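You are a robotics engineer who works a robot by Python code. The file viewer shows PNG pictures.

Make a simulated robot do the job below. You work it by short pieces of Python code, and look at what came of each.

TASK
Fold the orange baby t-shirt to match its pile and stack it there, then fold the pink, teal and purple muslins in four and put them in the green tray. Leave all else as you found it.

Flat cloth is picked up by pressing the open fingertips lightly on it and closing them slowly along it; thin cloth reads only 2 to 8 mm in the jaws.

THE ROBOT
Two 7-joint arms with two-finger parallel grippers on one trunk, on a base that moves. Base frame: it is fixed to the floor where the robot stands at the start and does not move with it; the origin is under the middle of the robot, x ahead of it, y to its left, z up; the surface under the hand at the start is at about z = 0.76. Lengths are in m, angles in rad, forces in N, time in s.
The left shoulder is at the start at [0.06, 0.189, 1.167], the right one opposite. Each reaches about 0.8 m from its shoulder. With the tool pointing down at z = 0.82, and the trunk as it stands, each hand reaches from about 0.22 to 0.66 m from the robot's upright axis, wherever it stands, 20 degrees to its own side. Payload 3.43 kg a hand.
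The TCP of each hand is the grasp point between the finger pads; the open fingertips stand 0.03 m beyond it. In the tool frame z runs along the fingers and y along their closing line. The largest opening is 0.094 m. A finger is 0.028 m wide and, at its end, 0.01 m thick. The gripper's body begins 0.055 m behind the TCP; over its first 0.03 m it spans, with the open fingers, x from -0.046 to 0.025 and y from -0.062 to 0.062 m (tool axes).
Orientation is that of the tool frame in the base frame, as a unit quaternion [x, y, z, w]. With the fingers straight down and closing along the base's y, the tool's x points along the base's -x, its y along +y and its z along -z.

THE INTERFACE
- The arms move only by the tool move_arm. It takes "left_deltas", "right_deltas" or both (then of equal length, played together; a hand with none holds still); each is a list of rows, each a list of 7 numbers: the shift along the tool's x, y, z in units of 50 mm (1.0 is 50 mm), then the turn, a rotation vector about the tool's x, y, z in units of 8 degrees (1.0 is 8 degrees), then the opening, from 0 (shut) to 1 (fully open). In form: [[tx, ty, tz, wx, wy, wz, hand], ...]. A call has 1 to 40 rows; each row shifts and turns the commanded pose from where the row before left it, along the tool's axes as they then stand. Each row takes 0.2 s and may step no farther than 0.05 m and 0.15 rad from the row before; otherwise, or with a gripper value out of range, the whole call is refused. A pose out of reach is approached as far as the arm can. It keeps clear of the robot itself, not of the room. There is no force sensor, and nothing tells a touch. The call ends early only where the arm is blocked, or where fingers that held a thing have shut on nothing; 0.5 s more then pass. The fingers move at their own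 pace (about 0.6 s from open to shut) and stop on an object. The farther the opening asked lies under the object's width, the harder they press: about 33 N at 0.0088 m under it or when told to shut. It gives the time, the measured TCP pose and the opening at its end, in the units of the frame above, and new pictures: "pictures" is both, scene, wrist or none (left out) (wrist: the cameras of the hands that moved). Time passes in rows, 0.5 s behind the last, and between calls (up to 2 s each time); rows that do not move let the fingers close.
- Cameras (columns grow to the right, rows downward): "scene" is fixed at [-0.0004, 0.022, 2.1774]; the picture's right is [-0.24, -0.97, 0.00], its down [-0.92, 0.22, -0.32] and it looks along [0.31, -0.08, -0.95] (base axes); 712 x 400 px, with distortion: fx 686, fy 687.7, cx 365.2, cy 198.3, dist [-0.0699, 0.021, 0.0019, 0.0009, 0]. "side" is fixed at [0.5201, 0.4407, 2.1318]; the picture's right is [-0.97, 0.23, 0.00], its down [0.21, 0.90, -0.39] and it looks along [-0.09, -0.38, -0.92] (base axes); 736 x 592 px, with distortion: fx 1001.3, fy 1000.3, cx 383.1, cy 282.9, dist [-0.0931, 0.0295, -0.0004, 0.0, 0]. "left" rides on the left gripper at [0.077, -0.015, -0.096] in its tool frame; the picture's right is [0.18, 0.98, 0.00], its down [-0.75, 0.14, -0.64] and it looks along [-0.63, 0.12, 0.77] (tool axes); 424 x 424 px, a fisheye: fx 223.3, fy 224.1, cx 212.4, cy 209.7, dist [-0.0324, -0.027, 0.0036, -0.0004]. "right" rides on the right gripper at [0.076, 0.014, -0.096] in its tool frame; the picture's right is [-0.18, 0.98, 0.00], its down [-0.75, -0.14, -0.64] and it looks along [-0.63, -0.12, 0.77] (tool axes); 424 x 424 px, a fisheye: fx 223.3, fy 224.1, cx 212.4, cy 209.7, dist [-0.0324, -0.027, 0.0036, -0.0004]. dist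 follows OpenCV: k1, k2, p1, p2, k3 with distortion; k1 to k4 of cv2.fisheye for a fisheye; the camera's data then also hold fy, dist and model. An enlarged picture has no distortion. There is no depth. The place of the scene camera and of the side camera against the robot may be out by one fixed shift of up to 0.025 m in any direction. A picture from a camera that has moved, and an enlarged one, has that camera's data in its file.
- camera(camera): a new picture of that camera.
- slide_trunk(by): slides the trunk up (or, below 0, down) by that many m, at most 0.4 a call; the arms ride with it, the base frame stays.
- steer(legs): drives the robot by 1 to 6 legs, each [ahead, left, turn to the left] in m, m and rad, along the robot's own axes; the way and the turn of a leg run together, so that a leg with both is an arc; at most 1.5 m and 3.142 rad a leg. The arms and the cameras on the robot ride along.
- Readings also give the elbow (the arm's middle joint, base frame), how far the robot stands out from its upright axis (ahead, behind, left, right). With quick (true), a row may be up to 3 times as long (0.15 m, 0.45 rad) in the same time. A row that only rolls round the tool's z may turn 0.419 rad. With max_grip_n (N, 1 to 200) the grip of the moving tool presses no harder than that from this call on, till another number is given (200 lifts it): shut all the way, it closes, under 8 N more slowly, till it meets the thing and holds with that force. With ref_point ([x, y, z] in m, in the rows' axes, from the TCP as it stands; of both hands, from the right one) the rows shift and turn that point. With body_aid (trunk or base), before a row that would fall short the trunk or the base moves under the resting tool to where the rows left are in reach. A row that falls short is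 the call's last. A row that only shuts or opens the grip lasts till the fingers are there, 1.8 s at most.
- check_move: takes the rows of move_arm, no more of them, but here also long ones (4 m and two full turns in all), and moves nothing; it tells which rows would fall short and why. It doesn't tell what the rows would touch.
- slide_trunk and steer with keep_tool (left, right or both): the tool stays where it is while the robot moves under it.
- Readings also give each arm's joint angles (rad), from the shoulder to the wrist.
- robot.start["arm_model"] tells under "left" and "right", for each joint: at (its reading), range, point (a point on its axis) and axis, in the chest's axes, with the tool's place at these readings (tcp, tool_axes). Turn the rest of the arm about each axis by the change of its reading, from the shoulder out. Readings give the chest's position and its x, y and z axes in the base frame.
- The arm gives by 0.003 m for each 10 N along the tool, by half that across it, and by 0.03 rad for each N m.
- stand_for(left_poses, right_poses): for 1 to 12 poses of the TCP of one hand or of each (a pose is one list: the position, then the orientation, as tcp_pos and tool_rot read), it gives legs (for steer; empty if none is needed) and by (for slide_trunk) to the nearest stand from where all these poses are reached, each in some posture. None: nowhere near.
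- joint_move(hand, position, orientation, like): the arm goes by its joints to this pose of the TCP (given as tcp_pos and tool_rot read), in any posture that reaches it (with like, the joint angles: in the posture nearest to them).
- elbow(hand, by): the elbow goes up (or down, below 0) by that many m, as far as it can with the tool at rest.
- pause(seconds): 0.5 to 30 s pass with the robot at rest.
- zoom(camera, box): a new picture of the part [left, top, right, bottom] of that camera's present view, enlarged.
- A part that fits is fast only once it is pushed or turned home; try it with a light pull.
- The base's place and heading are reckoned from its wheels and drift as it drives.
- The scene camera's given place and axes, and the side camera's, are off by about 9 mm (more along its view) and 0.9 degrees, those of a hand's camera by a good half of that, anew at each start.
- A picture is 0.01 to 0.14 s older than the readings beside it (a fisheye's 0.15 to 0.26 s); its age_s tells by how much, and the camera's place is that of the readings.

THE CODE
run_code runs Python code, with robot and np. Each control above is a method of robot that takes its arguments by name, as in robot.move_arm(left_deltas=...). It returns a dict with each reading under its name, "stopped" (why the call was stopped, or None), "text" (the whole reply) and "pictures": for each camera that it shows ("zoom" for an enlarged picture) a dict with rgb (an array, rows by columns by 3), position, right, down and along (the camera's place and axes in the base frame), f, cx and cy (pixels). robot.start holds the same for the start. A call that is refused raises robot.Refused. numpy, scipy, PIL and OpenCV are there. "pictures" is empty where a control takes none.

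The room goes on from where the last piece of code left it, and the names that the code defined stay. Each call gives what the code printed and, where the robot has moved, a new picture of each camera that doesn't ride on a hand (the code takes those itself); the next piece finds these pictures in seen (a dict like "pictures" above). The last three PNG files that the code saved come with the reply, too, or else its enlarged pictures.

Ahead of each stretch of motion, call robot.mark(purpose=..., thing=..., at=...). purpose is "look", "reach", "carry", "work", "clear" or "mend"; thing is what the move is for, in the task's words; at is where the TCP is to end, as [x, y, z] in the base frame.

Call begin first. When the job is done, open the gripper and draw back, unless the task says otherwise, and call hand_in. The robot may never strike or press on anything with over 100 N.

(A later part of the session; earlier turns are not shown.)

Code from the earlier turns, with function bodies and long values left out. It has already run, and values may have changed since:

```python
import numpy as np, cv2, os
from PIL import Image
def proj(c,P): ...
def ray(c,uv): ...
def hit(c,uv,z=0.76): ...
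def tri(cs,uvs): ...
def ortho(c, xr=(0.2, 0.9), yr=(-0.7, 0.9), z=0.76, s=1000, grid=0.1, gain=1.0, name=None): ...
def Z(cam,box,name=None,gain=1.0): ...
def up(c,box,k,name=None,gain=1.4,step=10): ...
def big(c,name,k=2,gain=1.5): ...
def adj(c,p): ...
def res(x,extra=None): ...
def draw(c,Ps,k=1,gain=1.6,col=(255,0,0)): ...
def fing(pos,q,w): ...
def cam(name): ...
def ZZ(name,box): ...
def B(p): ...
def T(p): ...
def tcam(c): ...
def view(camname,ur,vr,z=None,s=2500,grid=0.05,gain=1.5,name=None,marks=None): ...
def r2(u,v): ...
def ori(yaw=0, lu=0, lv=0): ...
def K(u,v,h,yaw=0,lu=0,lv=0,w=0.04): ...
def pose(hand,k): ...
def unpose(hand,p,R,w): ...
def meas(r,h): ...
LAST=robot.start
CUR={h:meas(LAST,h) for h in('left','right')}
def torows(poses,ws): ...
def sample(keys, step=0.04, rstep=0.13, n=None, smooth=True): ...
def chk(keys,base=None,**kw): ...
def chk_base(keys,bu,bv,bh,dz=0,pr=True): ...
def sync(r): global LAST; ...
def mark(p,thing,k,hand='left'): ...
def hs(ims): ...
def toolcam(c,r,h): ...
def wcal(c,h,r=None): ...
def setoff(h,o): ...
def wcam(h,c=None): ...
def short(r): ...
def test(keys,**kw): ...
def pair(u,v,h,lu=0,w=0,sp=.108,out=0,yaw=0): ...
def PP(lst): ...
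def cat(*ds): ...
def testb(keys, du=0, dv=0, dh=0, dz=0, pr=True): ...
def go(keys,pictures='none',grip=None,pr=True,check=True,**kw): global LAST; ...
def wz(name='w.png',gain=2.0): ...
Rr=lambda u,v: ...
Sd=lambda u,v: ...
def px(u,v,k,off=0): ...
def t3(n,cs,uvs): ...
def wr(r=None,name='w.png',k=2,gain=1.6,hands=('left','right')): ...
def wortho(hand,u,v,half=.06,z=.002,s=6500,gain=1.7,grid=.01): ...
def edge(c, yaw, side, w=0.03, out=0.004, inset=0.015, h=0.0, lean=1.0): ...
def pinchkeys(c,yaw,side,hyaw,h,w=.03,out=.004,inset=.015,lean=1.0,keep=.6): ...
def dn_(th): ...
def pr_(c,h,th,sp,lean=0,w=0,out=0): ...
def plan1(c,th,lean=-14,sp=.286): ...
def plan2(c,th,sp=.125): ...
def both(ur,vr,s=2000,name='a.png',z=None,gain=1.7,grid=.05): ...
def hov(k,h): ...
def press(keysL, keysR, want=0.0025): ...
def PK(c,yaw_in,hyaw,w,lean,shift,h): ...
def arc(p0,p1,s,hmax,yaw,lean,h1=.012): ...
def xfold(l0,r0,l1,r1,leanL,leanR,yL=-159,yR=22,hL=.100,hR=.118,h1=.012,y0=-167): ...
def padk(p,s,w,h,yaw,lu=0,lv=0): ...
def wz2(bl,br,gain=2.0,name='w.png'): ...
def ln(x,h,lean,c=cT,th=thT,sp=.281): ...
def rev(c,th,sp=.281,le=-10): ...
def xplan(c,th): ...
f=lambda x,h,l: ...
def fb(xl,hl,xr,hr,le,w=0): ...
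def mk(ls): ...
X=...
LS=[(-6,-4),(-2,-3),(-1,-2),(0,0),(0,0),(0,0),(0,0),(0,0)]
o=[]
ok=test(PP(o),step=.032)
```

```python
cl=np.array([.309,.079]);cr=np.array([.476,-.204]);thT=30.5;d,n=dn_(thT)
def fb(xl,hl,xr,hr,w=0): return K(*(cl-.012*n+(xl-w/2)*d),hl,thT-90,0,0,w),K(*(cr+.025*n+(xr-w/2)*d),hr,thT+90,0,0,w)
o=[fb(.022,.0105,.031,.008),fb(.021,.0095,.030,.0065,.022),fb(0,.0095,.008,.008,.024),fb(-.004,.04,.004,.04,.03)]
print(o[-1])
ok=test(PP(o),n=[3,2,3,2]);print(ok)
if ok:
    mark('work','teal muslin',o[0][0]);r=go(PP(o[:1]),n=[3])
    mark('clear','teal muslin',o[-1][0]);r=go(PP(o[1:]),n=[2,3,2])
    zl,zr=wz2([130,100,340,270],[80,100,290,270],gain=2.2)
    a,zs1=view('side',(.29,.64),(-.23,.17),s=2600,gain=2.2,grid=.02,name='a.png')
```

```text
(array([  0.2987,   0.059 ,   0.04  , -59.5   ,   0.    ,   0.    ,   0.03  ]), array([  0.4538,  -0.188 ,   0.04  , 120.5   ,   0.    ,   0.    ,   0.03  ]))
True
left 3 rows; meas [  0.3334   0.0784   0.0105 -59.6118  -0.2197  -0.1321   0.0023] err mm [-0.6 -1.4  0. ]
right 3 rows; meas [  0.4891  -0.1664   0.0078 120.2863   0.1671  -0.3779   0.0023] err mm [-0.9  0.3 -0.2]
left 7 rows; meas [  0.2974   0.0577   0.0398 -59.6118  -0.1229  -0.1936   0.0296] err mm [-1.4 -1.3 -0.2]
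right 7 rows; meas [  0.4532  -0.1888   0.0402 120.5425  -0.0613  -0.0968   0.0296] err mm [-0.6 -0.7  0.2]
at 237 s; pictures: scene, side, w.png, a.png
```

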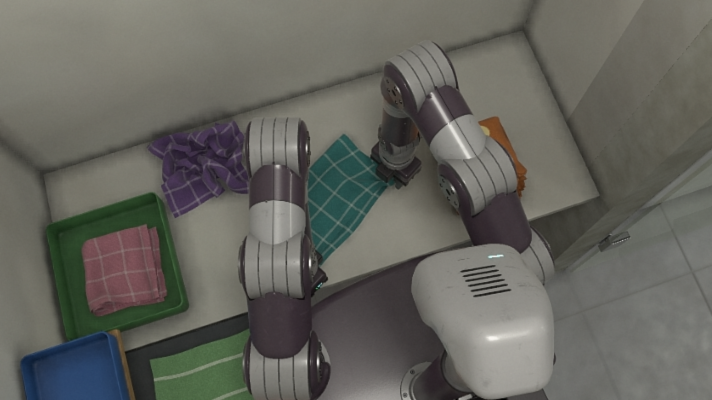

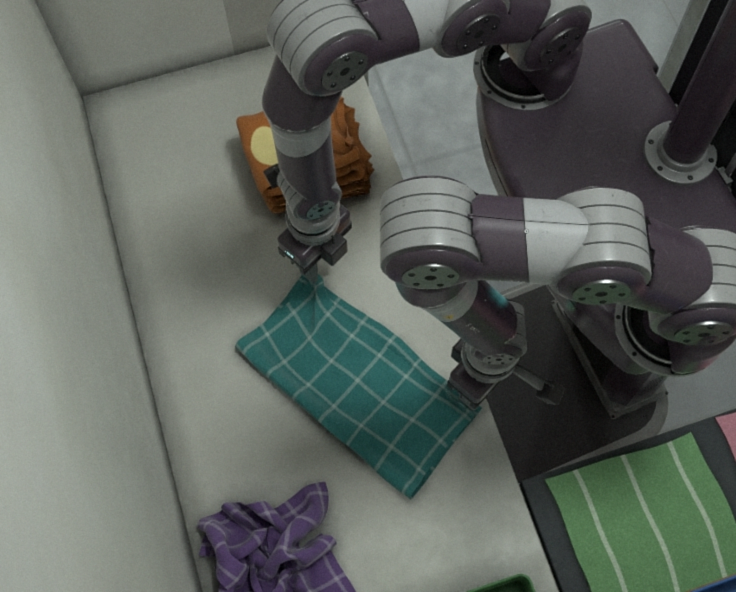

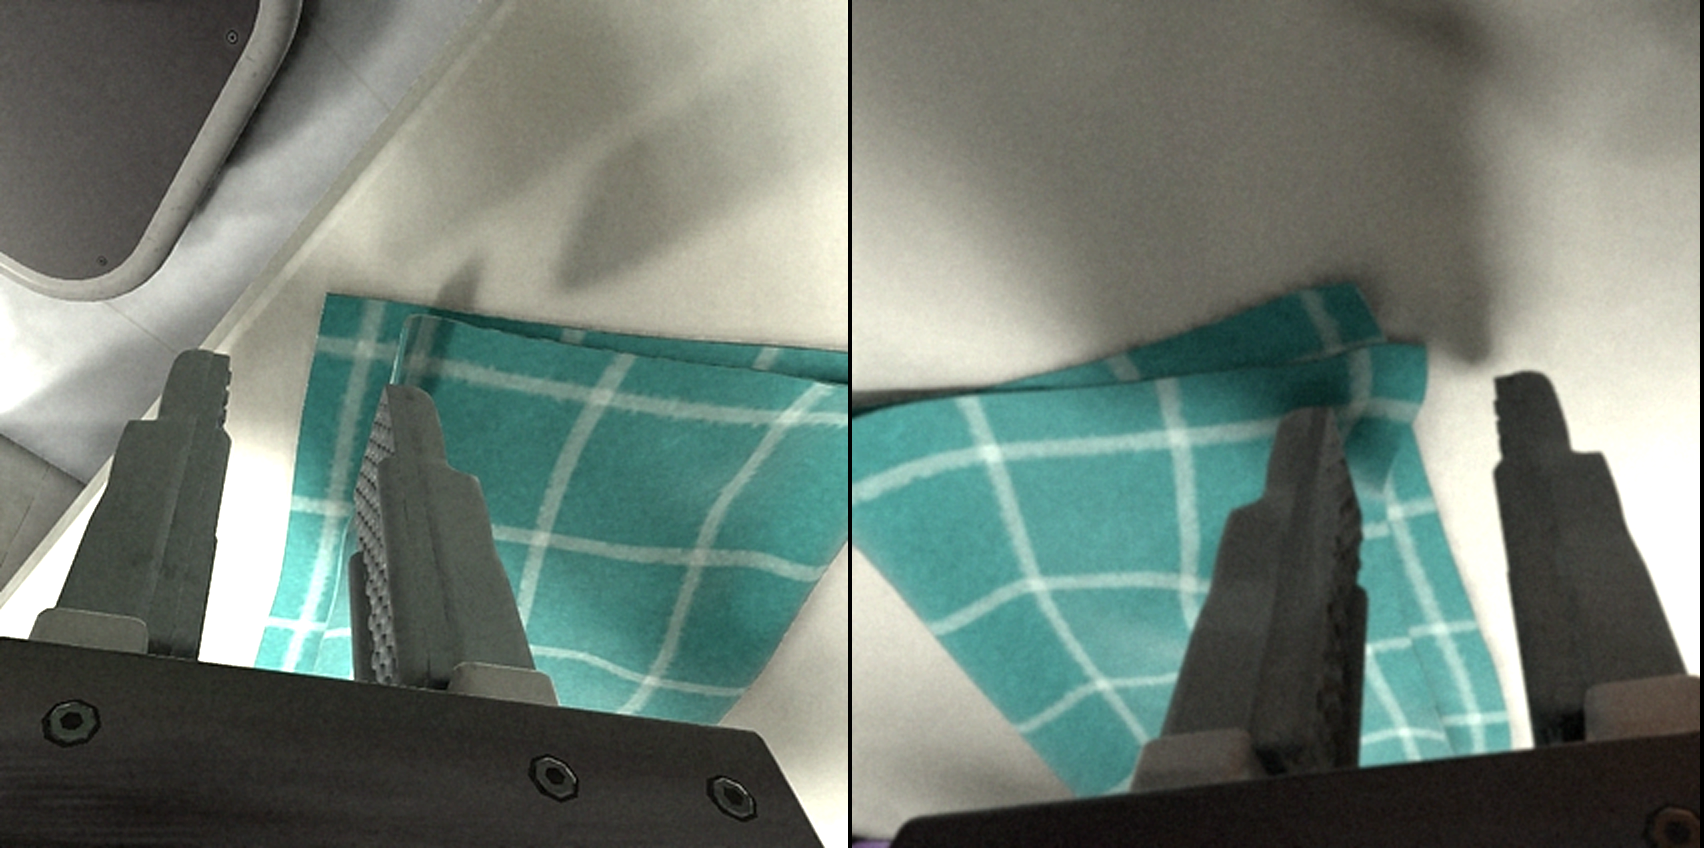

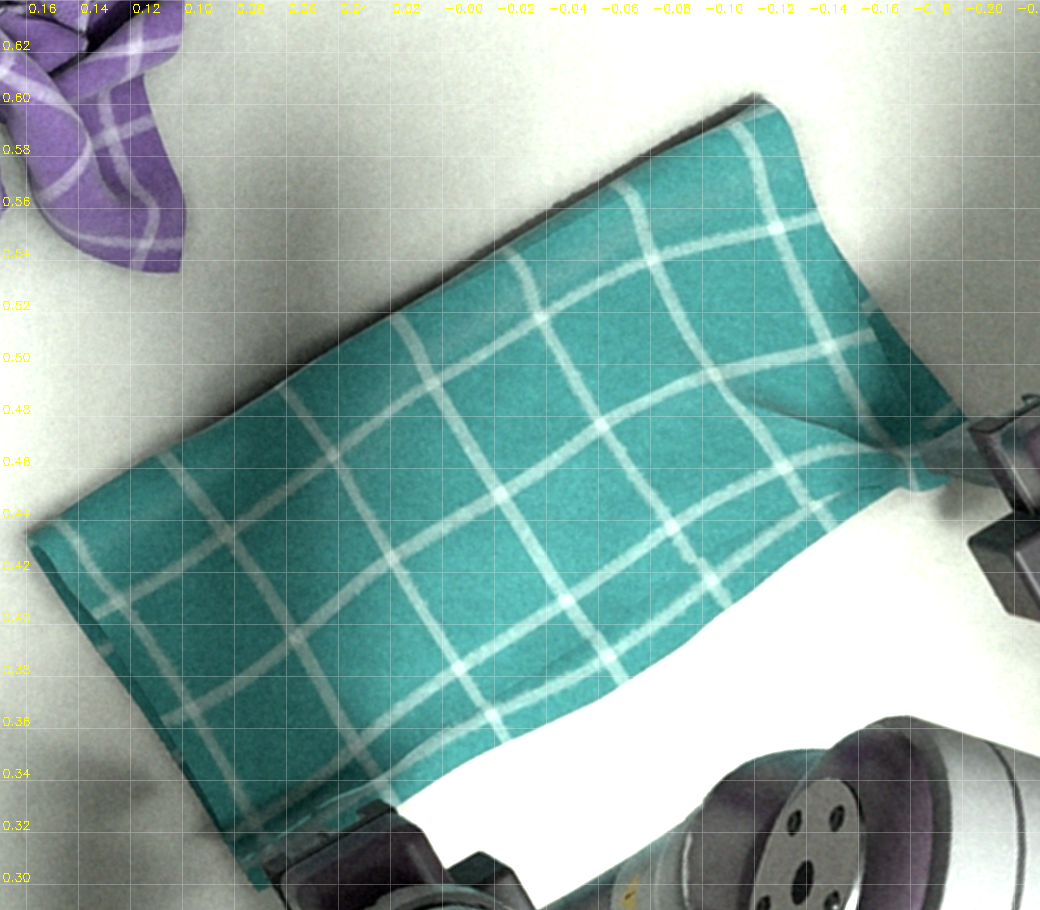

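```python
zl,zr=wz2([180,130,280,230],[180,130,280,230],gain=2.4)
zs=ZZ('side',[420,360,520,440]);zs2=ZZ('side',[270,245,370,325])
Image.fromarray(hs([big(zs,None,1.2,2.6),big(zs2,None,1.2,2.6)])).save('a.png')
Image.fromarray(big(Z('scene',[310,125,430,225]),None,1.8,2.2)).save('b.png')
```

```text
at 237 s; pictures: w.png, a.png, b.png
```

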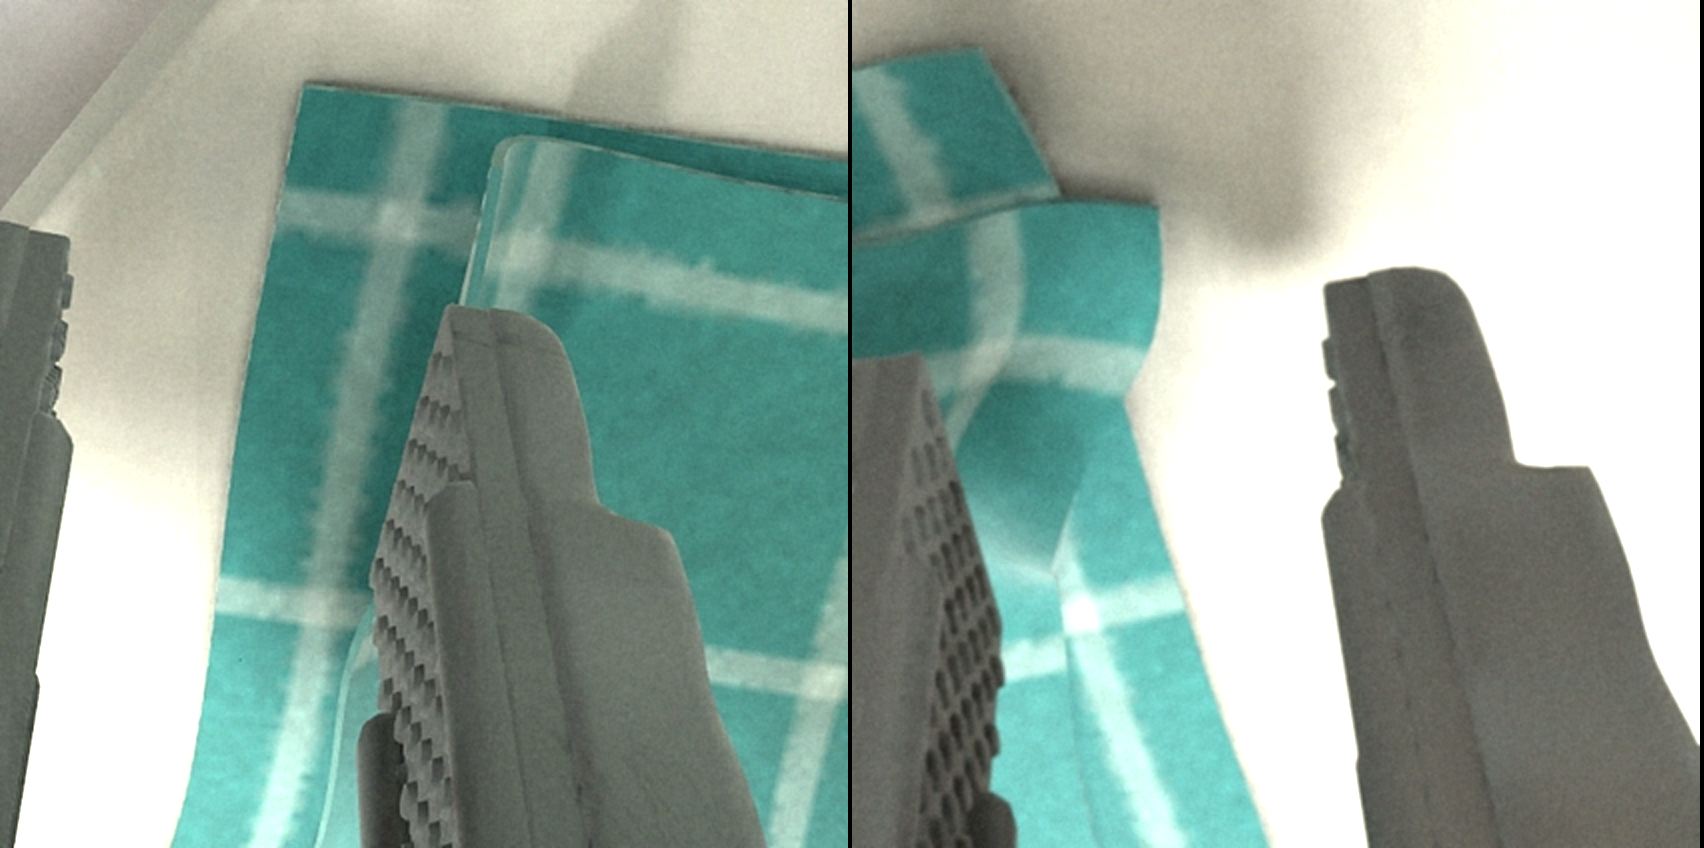

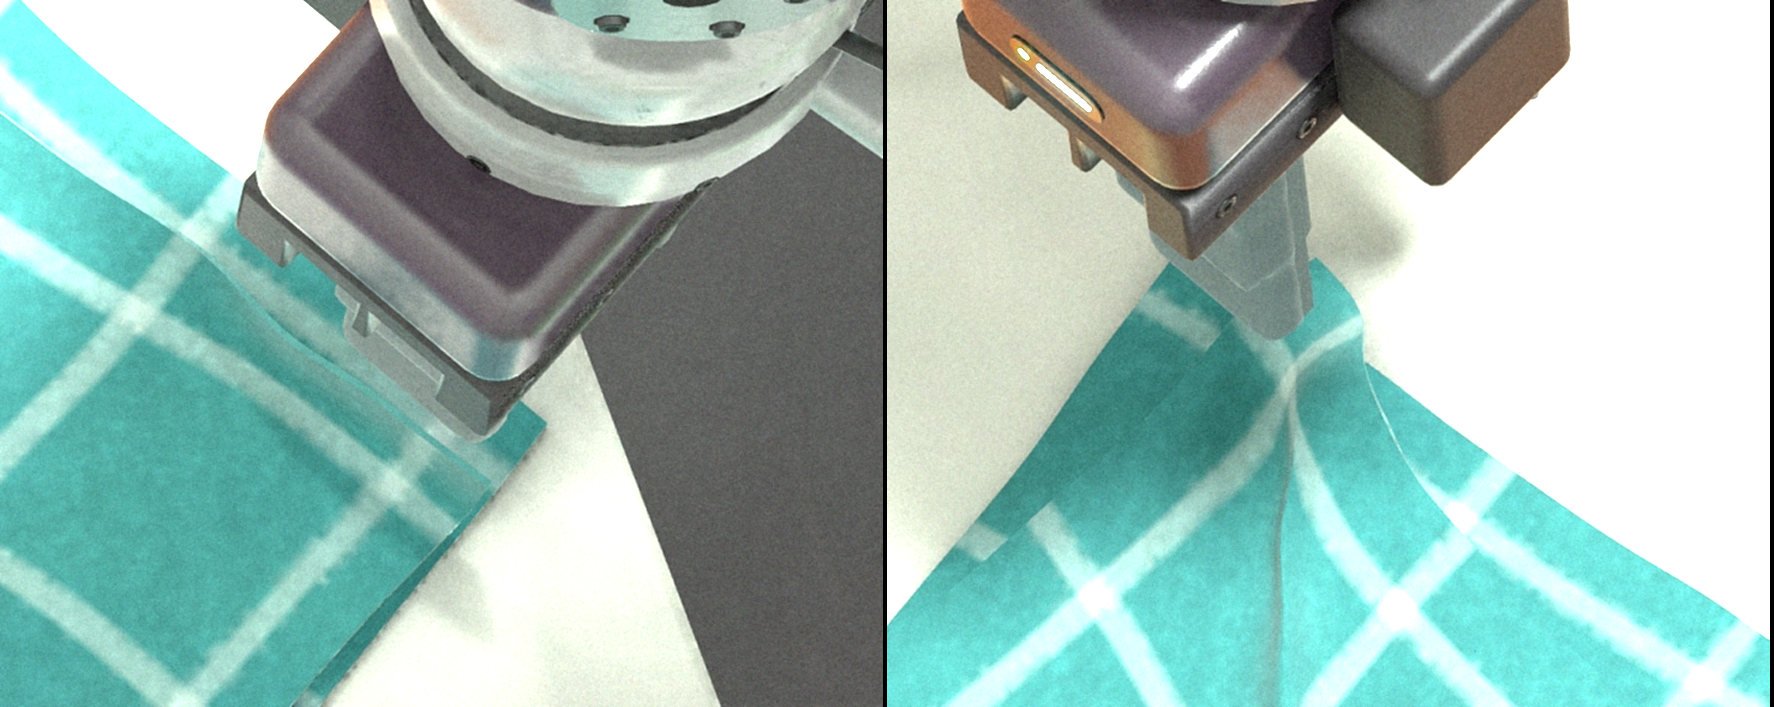

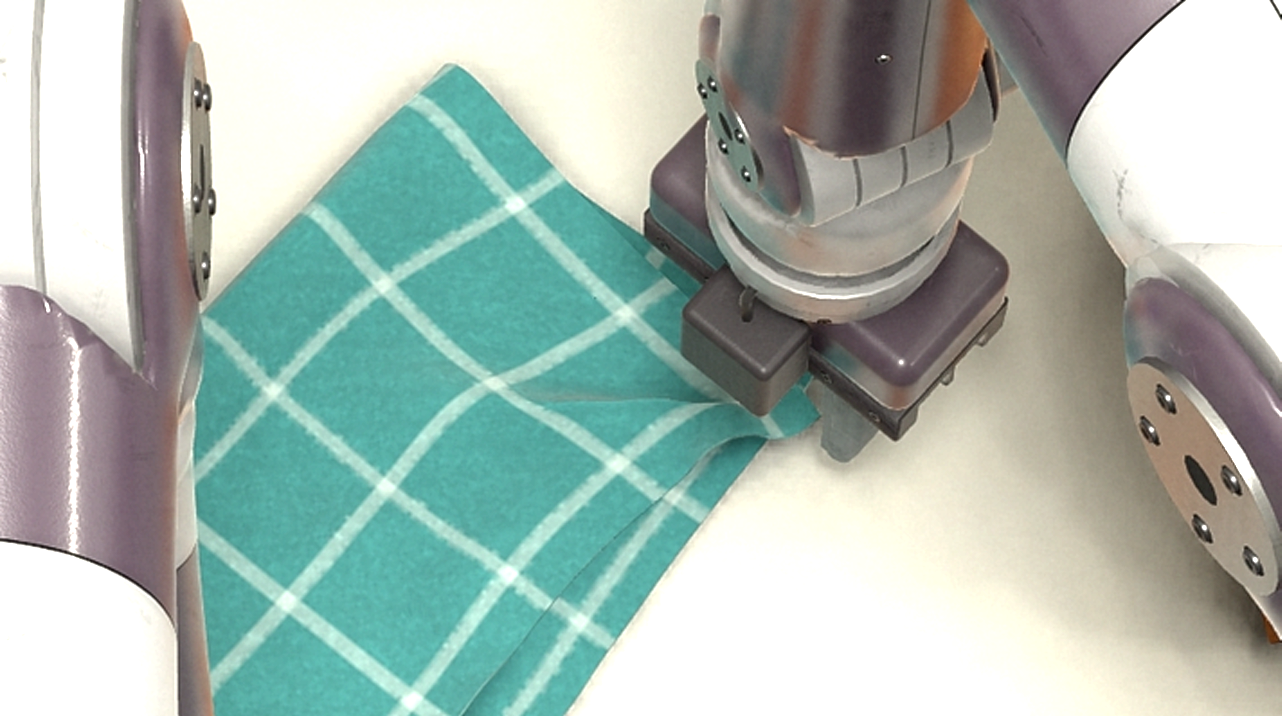

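```python
thT=31;d,n=dn_(thT)
cF=np.array([.598,-.122])-.019*d      # end edge, abreast of the far (closed) pinch
cN=np.array([.476,-.203])+.018*d      # lower layer's end edge, abreast of the near pinch
hl=PK(cF,121,-149,.032,2,.012,.032);hr=PK(cN,121,31,.04,2.2,.017,.032)
ks={'left':[K(.33,.05,.075,-72,0,0,.03),K(.45,-.01,.10,-115,0,0,.03),K(.555,-.10,.06,-145,0,0,.032),hl],
    'right':[K(.455,-.19,.05,105,0,0,.034),K(.462,-.19,.055,66,0,0,.04),K(.475,-.183,.045,36,0,-1,.04),hr]}
fin=PP([(PK(cF,121,-149,0,5,.025,.002),PK(cN,121,31,0,6,.035,-.003)),(K(.51,0,.115,-149),K(.41,-.06,.11,31)),(K(.437,.125,.012,-149),K(.335,.05,.012,31)),(K(.42,.16,.012,-149),K(.32,.08,.012,31))])
print(test(cat(ks,fin)))
if test(ks):
    mark('reach','teal muslin',hl)
    r=go(ks,rstep=.14)
    print(LAST['left_joint angles'],LAST['right_joint angles'])
    Image.fromarray(hs([wortho('left',.575,-.12,.05,s=7000),wortho('right',.485,-.18,.05,s=7000)])).save('a.png');wz()
```

```text
28 rows right hand would fall short: row 6 (row 6: the arm can't take that pose from this posture; short by 0.003 m and 0.052 rad
False
16 rows right hand would fall short: row 6 (row 6: the arm can't take that pose from this posture; short by 0.003 m and 0.052 rad
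at 237 s; pictures: scene, side
```

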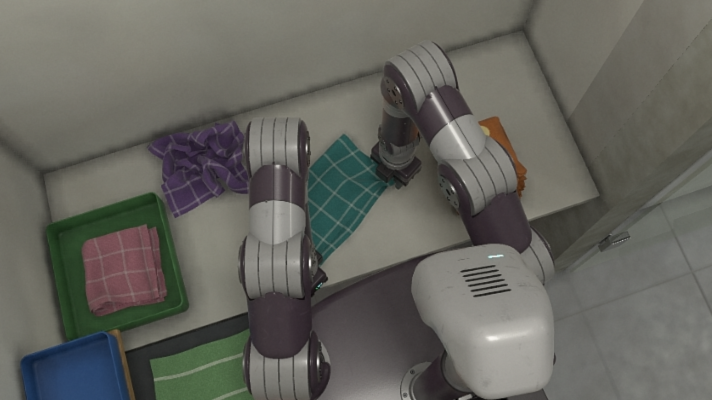

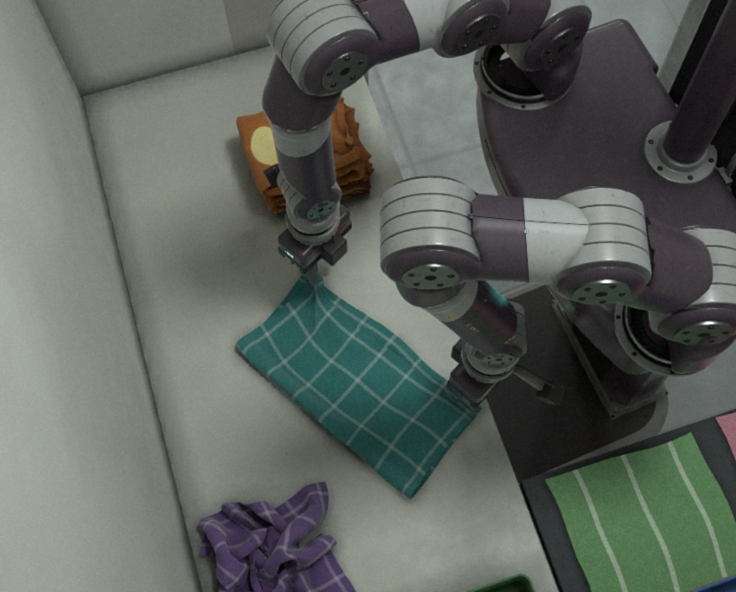

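```python
print(LAST['right_joint angles'])
for lu,hh in[(2,.06),(4,.06),(3,.08),(6,.07)]:
    ks={'left':[K(.33,.05,.075,-72,0,0,.03),K(.45,-.01,.10,-115,0,0,.03),K(.555,-.10,.06,-145,0,0,.032),hl],
        'right':[K(.46,-.19,hh*.9,105,lu*.7,0,.034),K(.475,-.185,hh,66,lu,0,.04),K(.482,-.18,hh*.8,36,lu*.7,-1,.04),hr]}
    ok=test(cat(ks,fin));print(lu,hh,ok)
    if ok: break
```

```text
[-0.138, 0.883, 0.22, 2.04, 0.099, -0.003, -1.977]
2 0.06 True
at 237 s; pictures: scene, side
```

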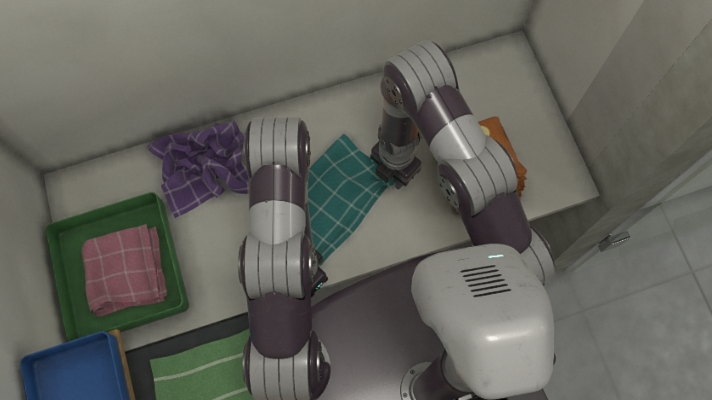

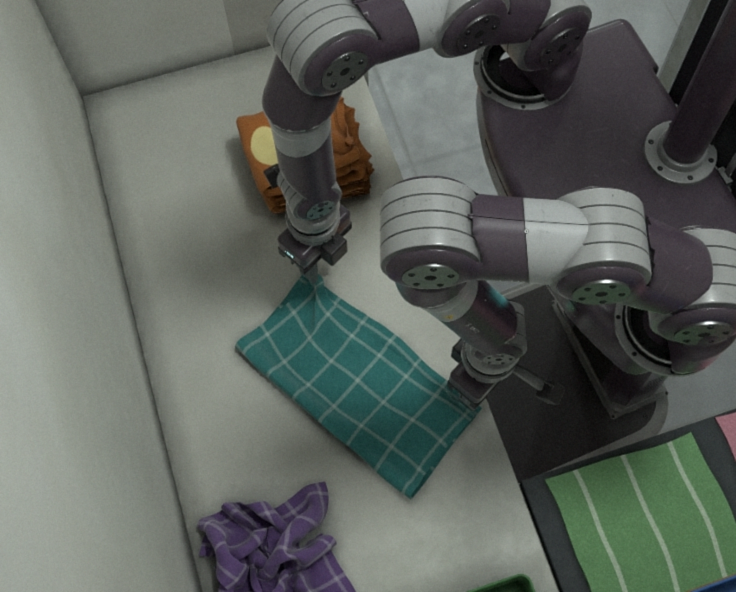

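```python
mark('reach','teal muslin',hl)
r=go(ks,rstep=.14)
print(LAST['left_joint angles'],LAST['right_joint angles'])
Image.fromarray(hs([wortho('left',.575,-.12,.05,s=7000,gain=2.2),wortho('right',.485,-.18,.05,s=7000,gain=2.2)])).save('a.png');wz(gain=2.3)
```

```text
left 15 rows; meas [   0.574    -0.1236    0.0321 -149.0909    0.88     -1.7966    0.0324] err mm [-1.6 -2.1  0.1]
right 15 rows; meas [ 0.4814 -0.1795  0.0314 31.2714  1.4695 -1.7762  0.0398] err mm [-1.3 -0.3 -0.6]
[-0.576, 1.415, -0.155, 1.143, -0.031, 0.764, -2.094] [-0.122, 0.962, 0.162, 1.925, 0.302, 0.115, -0.634]
at 242 s; pictures: scene, side, a.png, w.png
```

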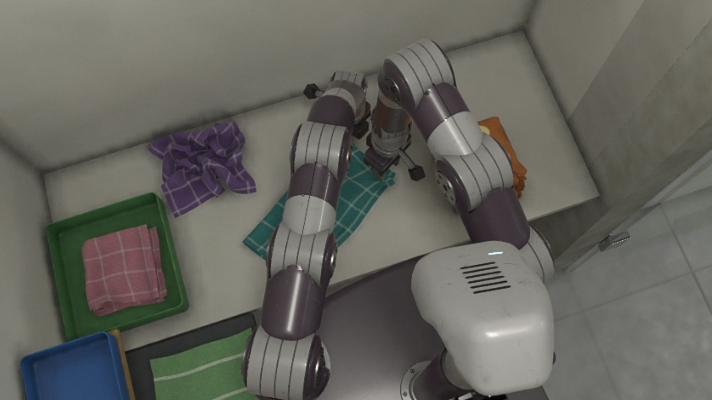

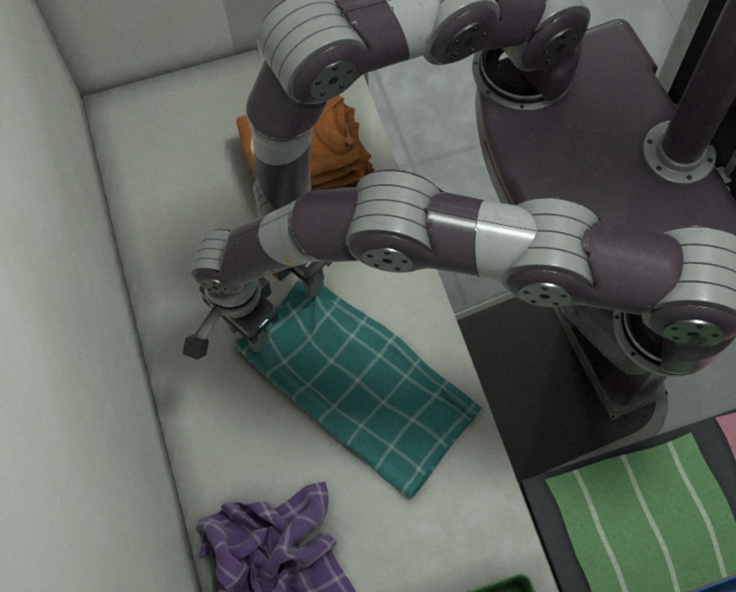

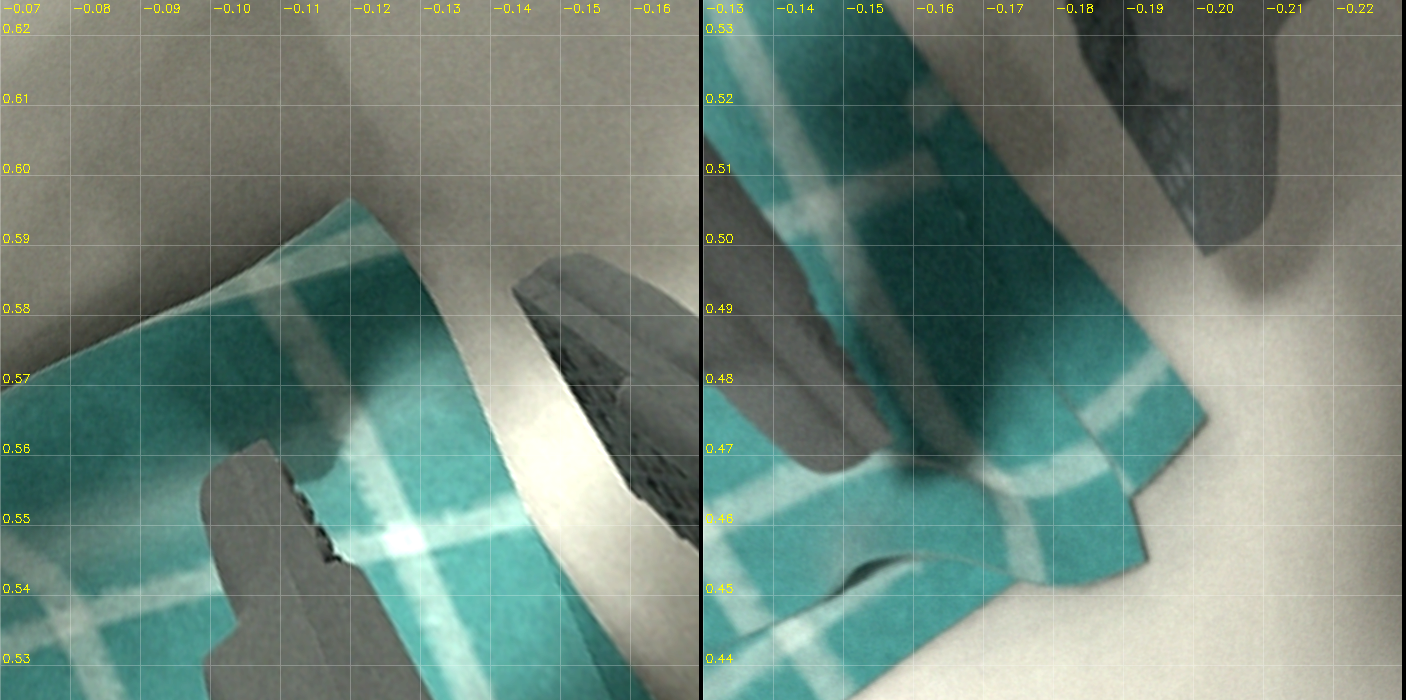

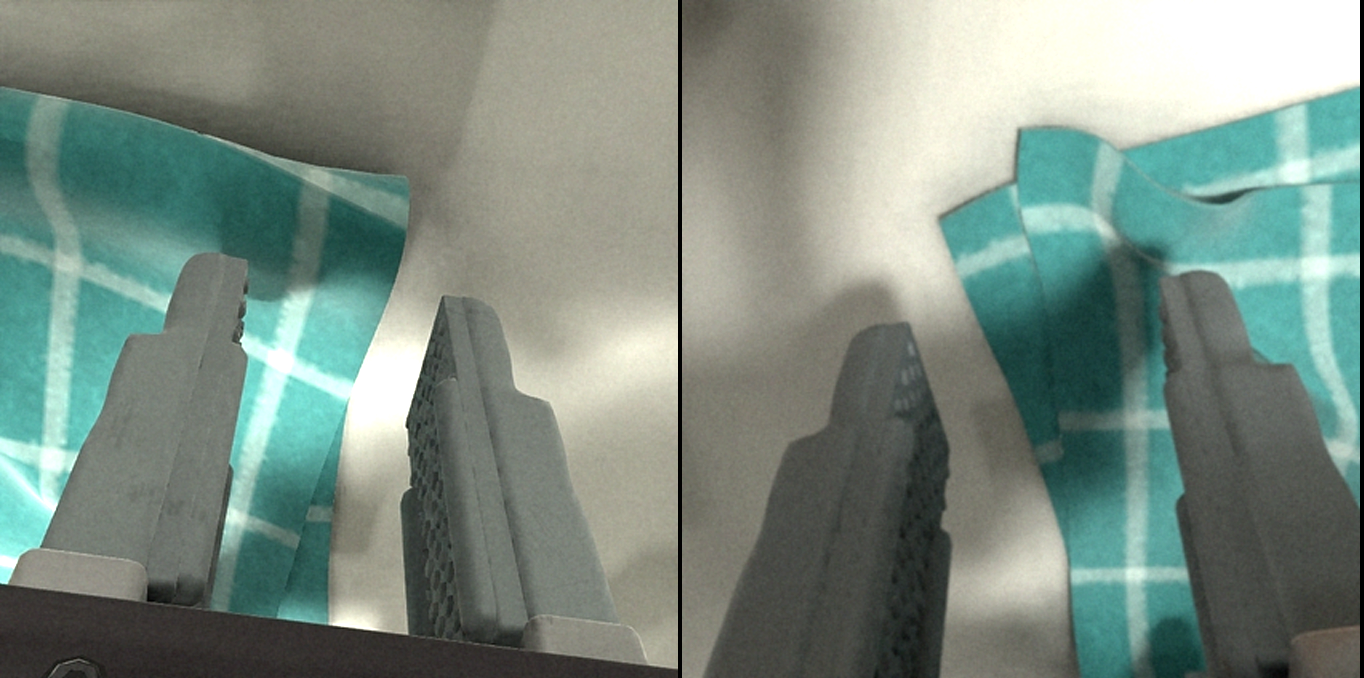

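```python
cF=np.array([.5835,-.1295]);cN=np.array([.489,-.191])
L_=lambda w,lean,h:PK(cF,120,-150,w,lean,.028-w/2-(.001 if w==0 else 0),h)
R_=lambda w,lean,h:PK(cN,124,34,w,lean,.039-w/2-(.0015 if w==0 else 0),h)
mark('reach','teal muslin',L_(0,4,.001))
r=go({'left':[L_(.032,2.2,.012),L_(.032,2.2,.001)],'right':[R_(.034,1.3,.012),R_(.034,1.3,-.004)]},n=[2,2])
wz(gain=2.3)
```

```text
left 4 rows; meas [   0.5758   -0.121     0.0037 -150.0338    0.9148   -2.0286    0.0324] err mm [-1.7 -1.9  2.7]
right 4 rows; meas [ 0.4754 -0.1734  0.0005 34.2079  0.8421 -0.9663  0.0335] err mm [-1.3 -0.7  4.5]
at 243 s; pictures: scene, side, w.png
```

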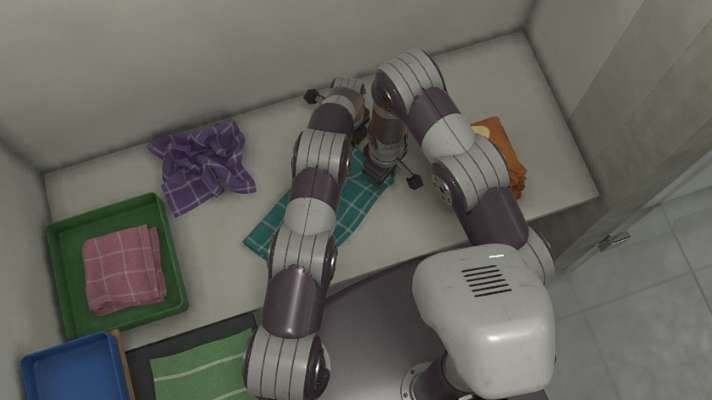

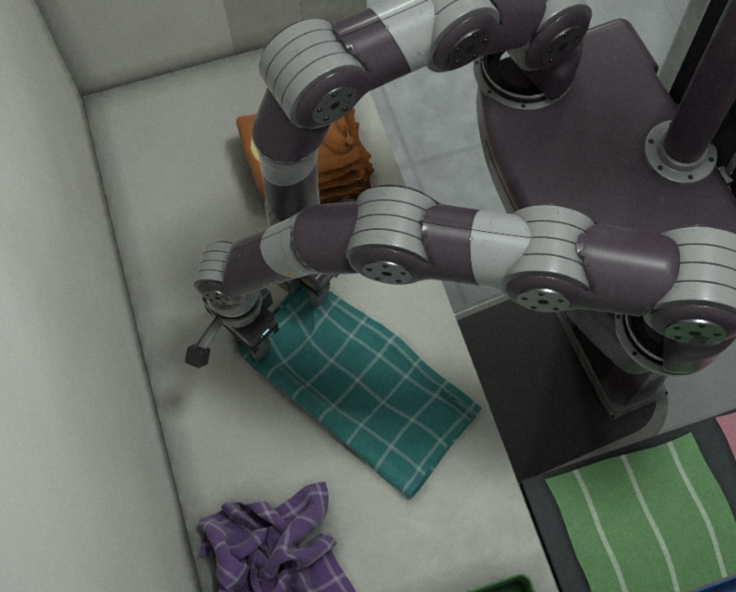

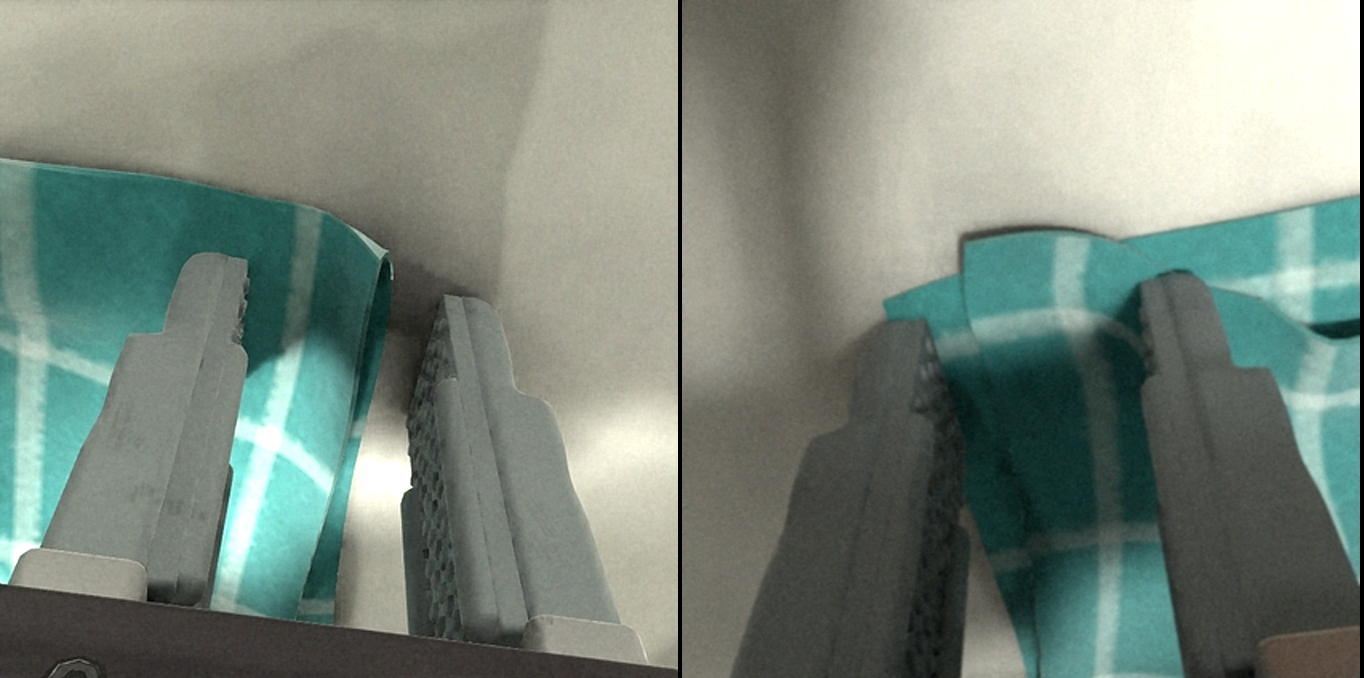

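```python
r=go({'left':[L_(.022,3,.001),L_(.012,4,.0012),L_(0,5,.0014)],'right':[R_(.030,1.5,-.004),R_(.026,1.7,-.0038),R_(.022,2,-.0036)]},n=[2,2,3],smooth=False)
print(r['left_grip_width'],r['right_grip_width'])
wz(gain=2.3)
```

```text
STOPPED 7 rows ['stopped in row 7 (right hand): the held thing left the tool; the commanded pose is now the measured one']
left [   0.5697   -0.1095    0.005  -149.9991    2.2797   -3.9604    0.0035]
right [ 0.4734 -0.1691  0.001  34.4236  1.1564 -1.7111  0.023 ]
Traceback (most recent call last):
  File "code135", line 1, in <module>
    r=go({'left':[L_(.022,3,.001),L_(.012,4,.0012),L_(0,5,.0014)],'right':[R_(.030,1.5,-.004),R_(.026,1.7,-.0038),R_(.022,2,-.0036)]},n=[2,2,3],smooth=False)
  File "code32", line 18, in go
    raise RuntimeError('stopped')
RuntimeError: stopped
at 245 s; pictures: scene, side
```

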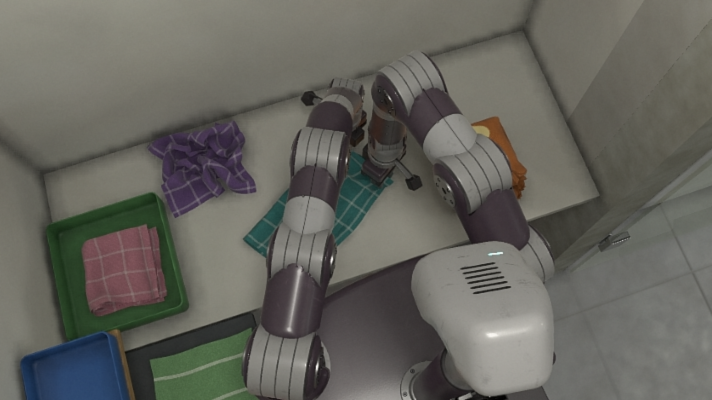

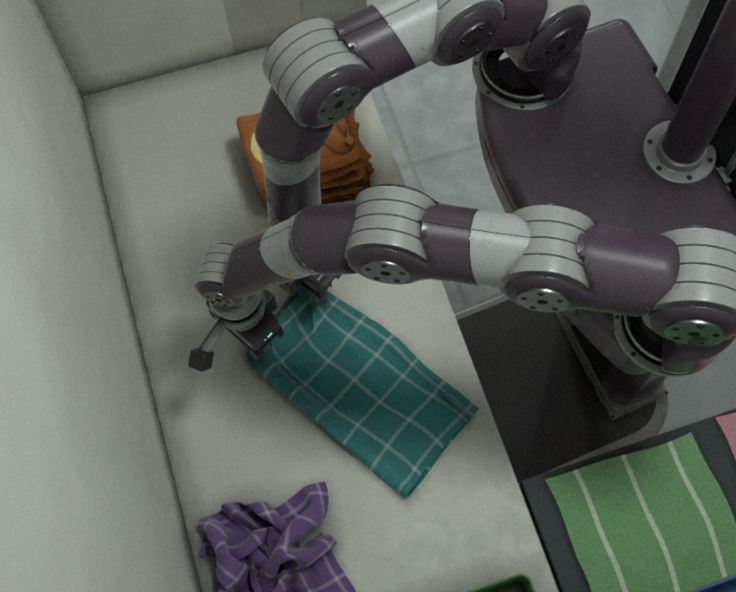

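```python
CUR['left'][6]=0
wz(gain=2.4)
```

```text
at 245 s; pictures: w.png
```

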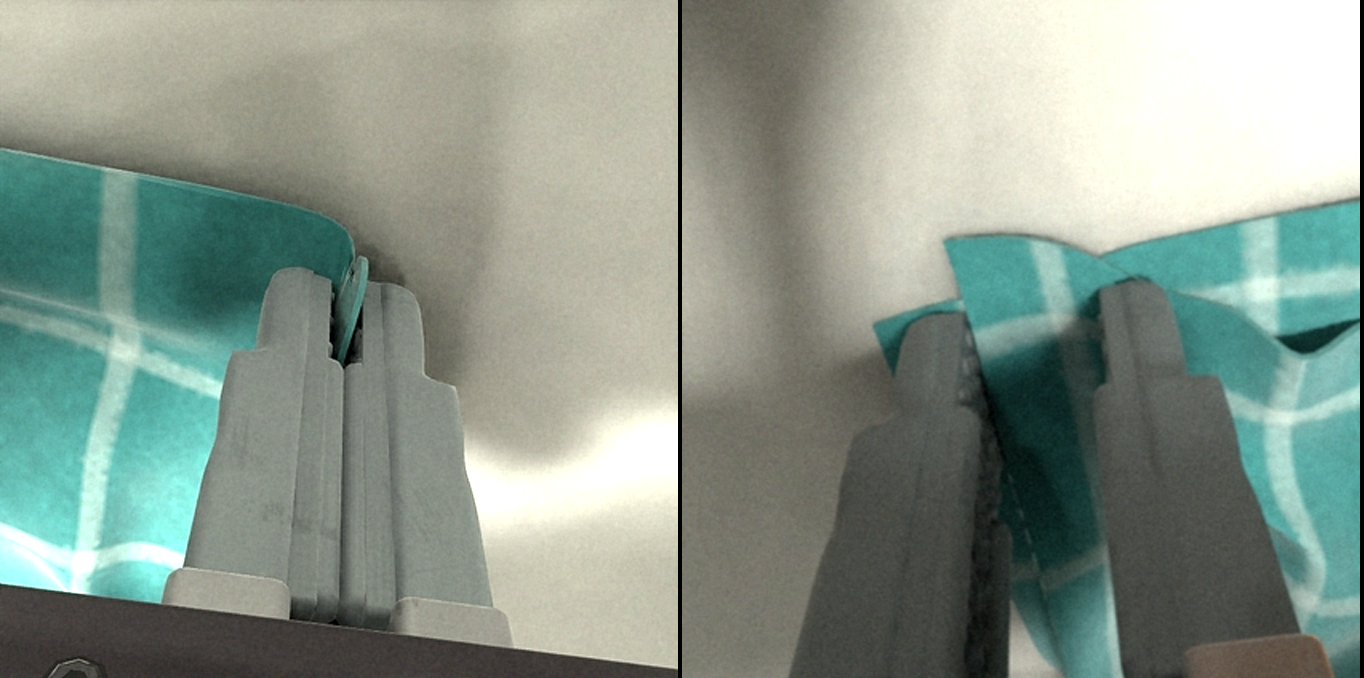

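```python
r=go({'right':[R_(.023,4,-.0036),R_(.015,5.5,-.0034)]},n=[3,3],smooth=False)
print(r['left_grip_width'],r['right_grip_width'],LAST['right_joint angles'])
Image.fromarray(big(Z('right',[160,130,260,230]),None,2,2.6)).save('w.png')
```

```text
right 6 rows; meas [ 0.4729 -0.1654  0.0013 34.0999  2.3903 -3.7638  0.0148] err mm [ 1.5 -0.5  4.7]
0.0035 0.0148 [-0.141, 0.89, 0.487, 1.672, 0.559, 0.138, -0.92]
at 247 s; pictures: scene, side, w.png
```

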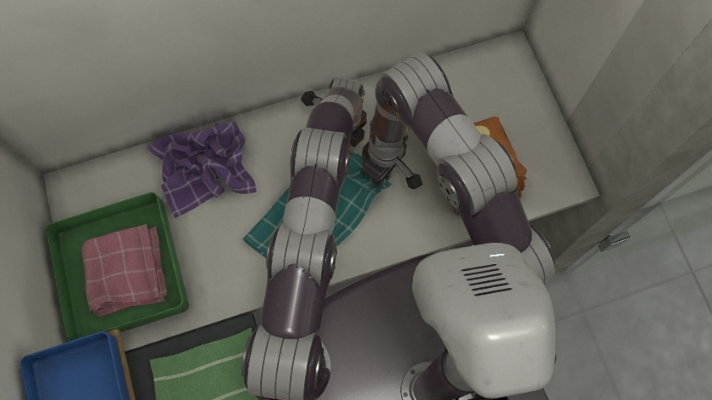

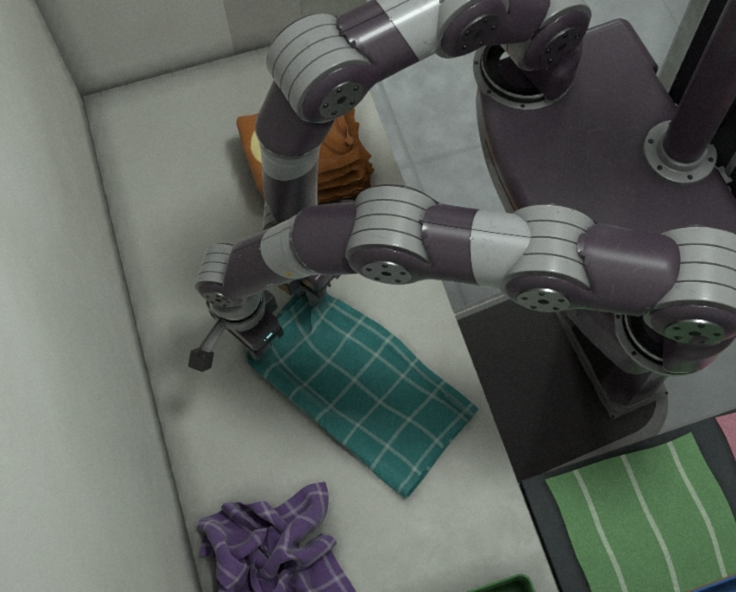

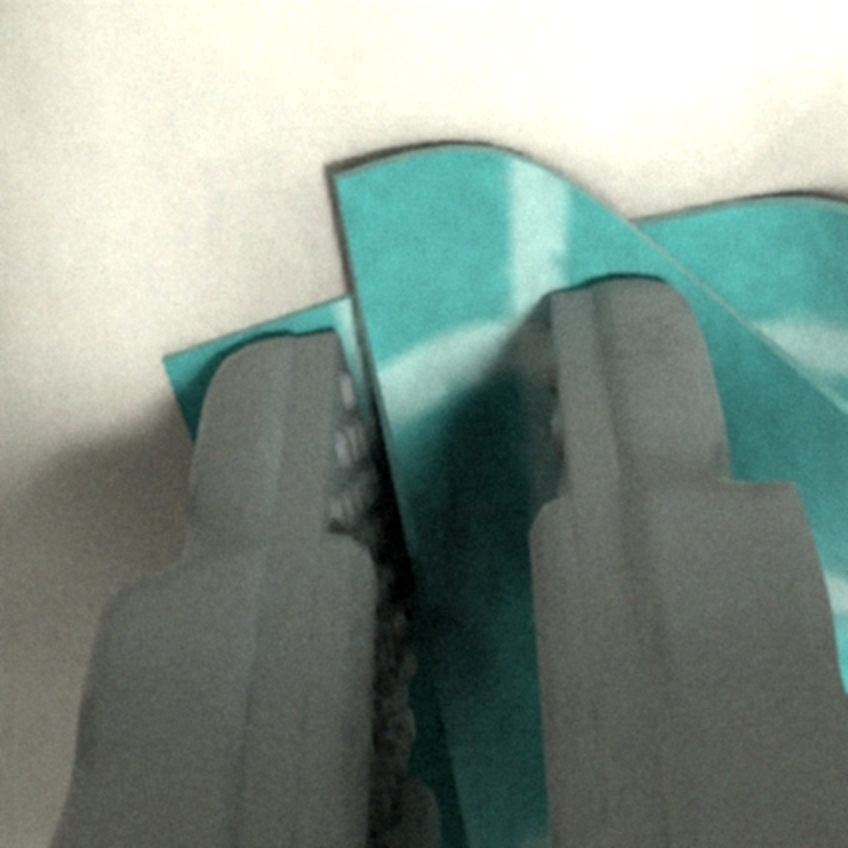

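```python
Image.fromarray(hs([big(Z('right',[130,110,290,250]),None,1.6,2.4),big(Z('side',[285,265,365,330]),None,1.2,2.8)])).save('w.png')
Image.fromarray(big(Z('scene',[350,150,410,205]),None,1.5,2.4)).save('b.png')
```

```text
at 247 s; pictures: w.png, b.png
```

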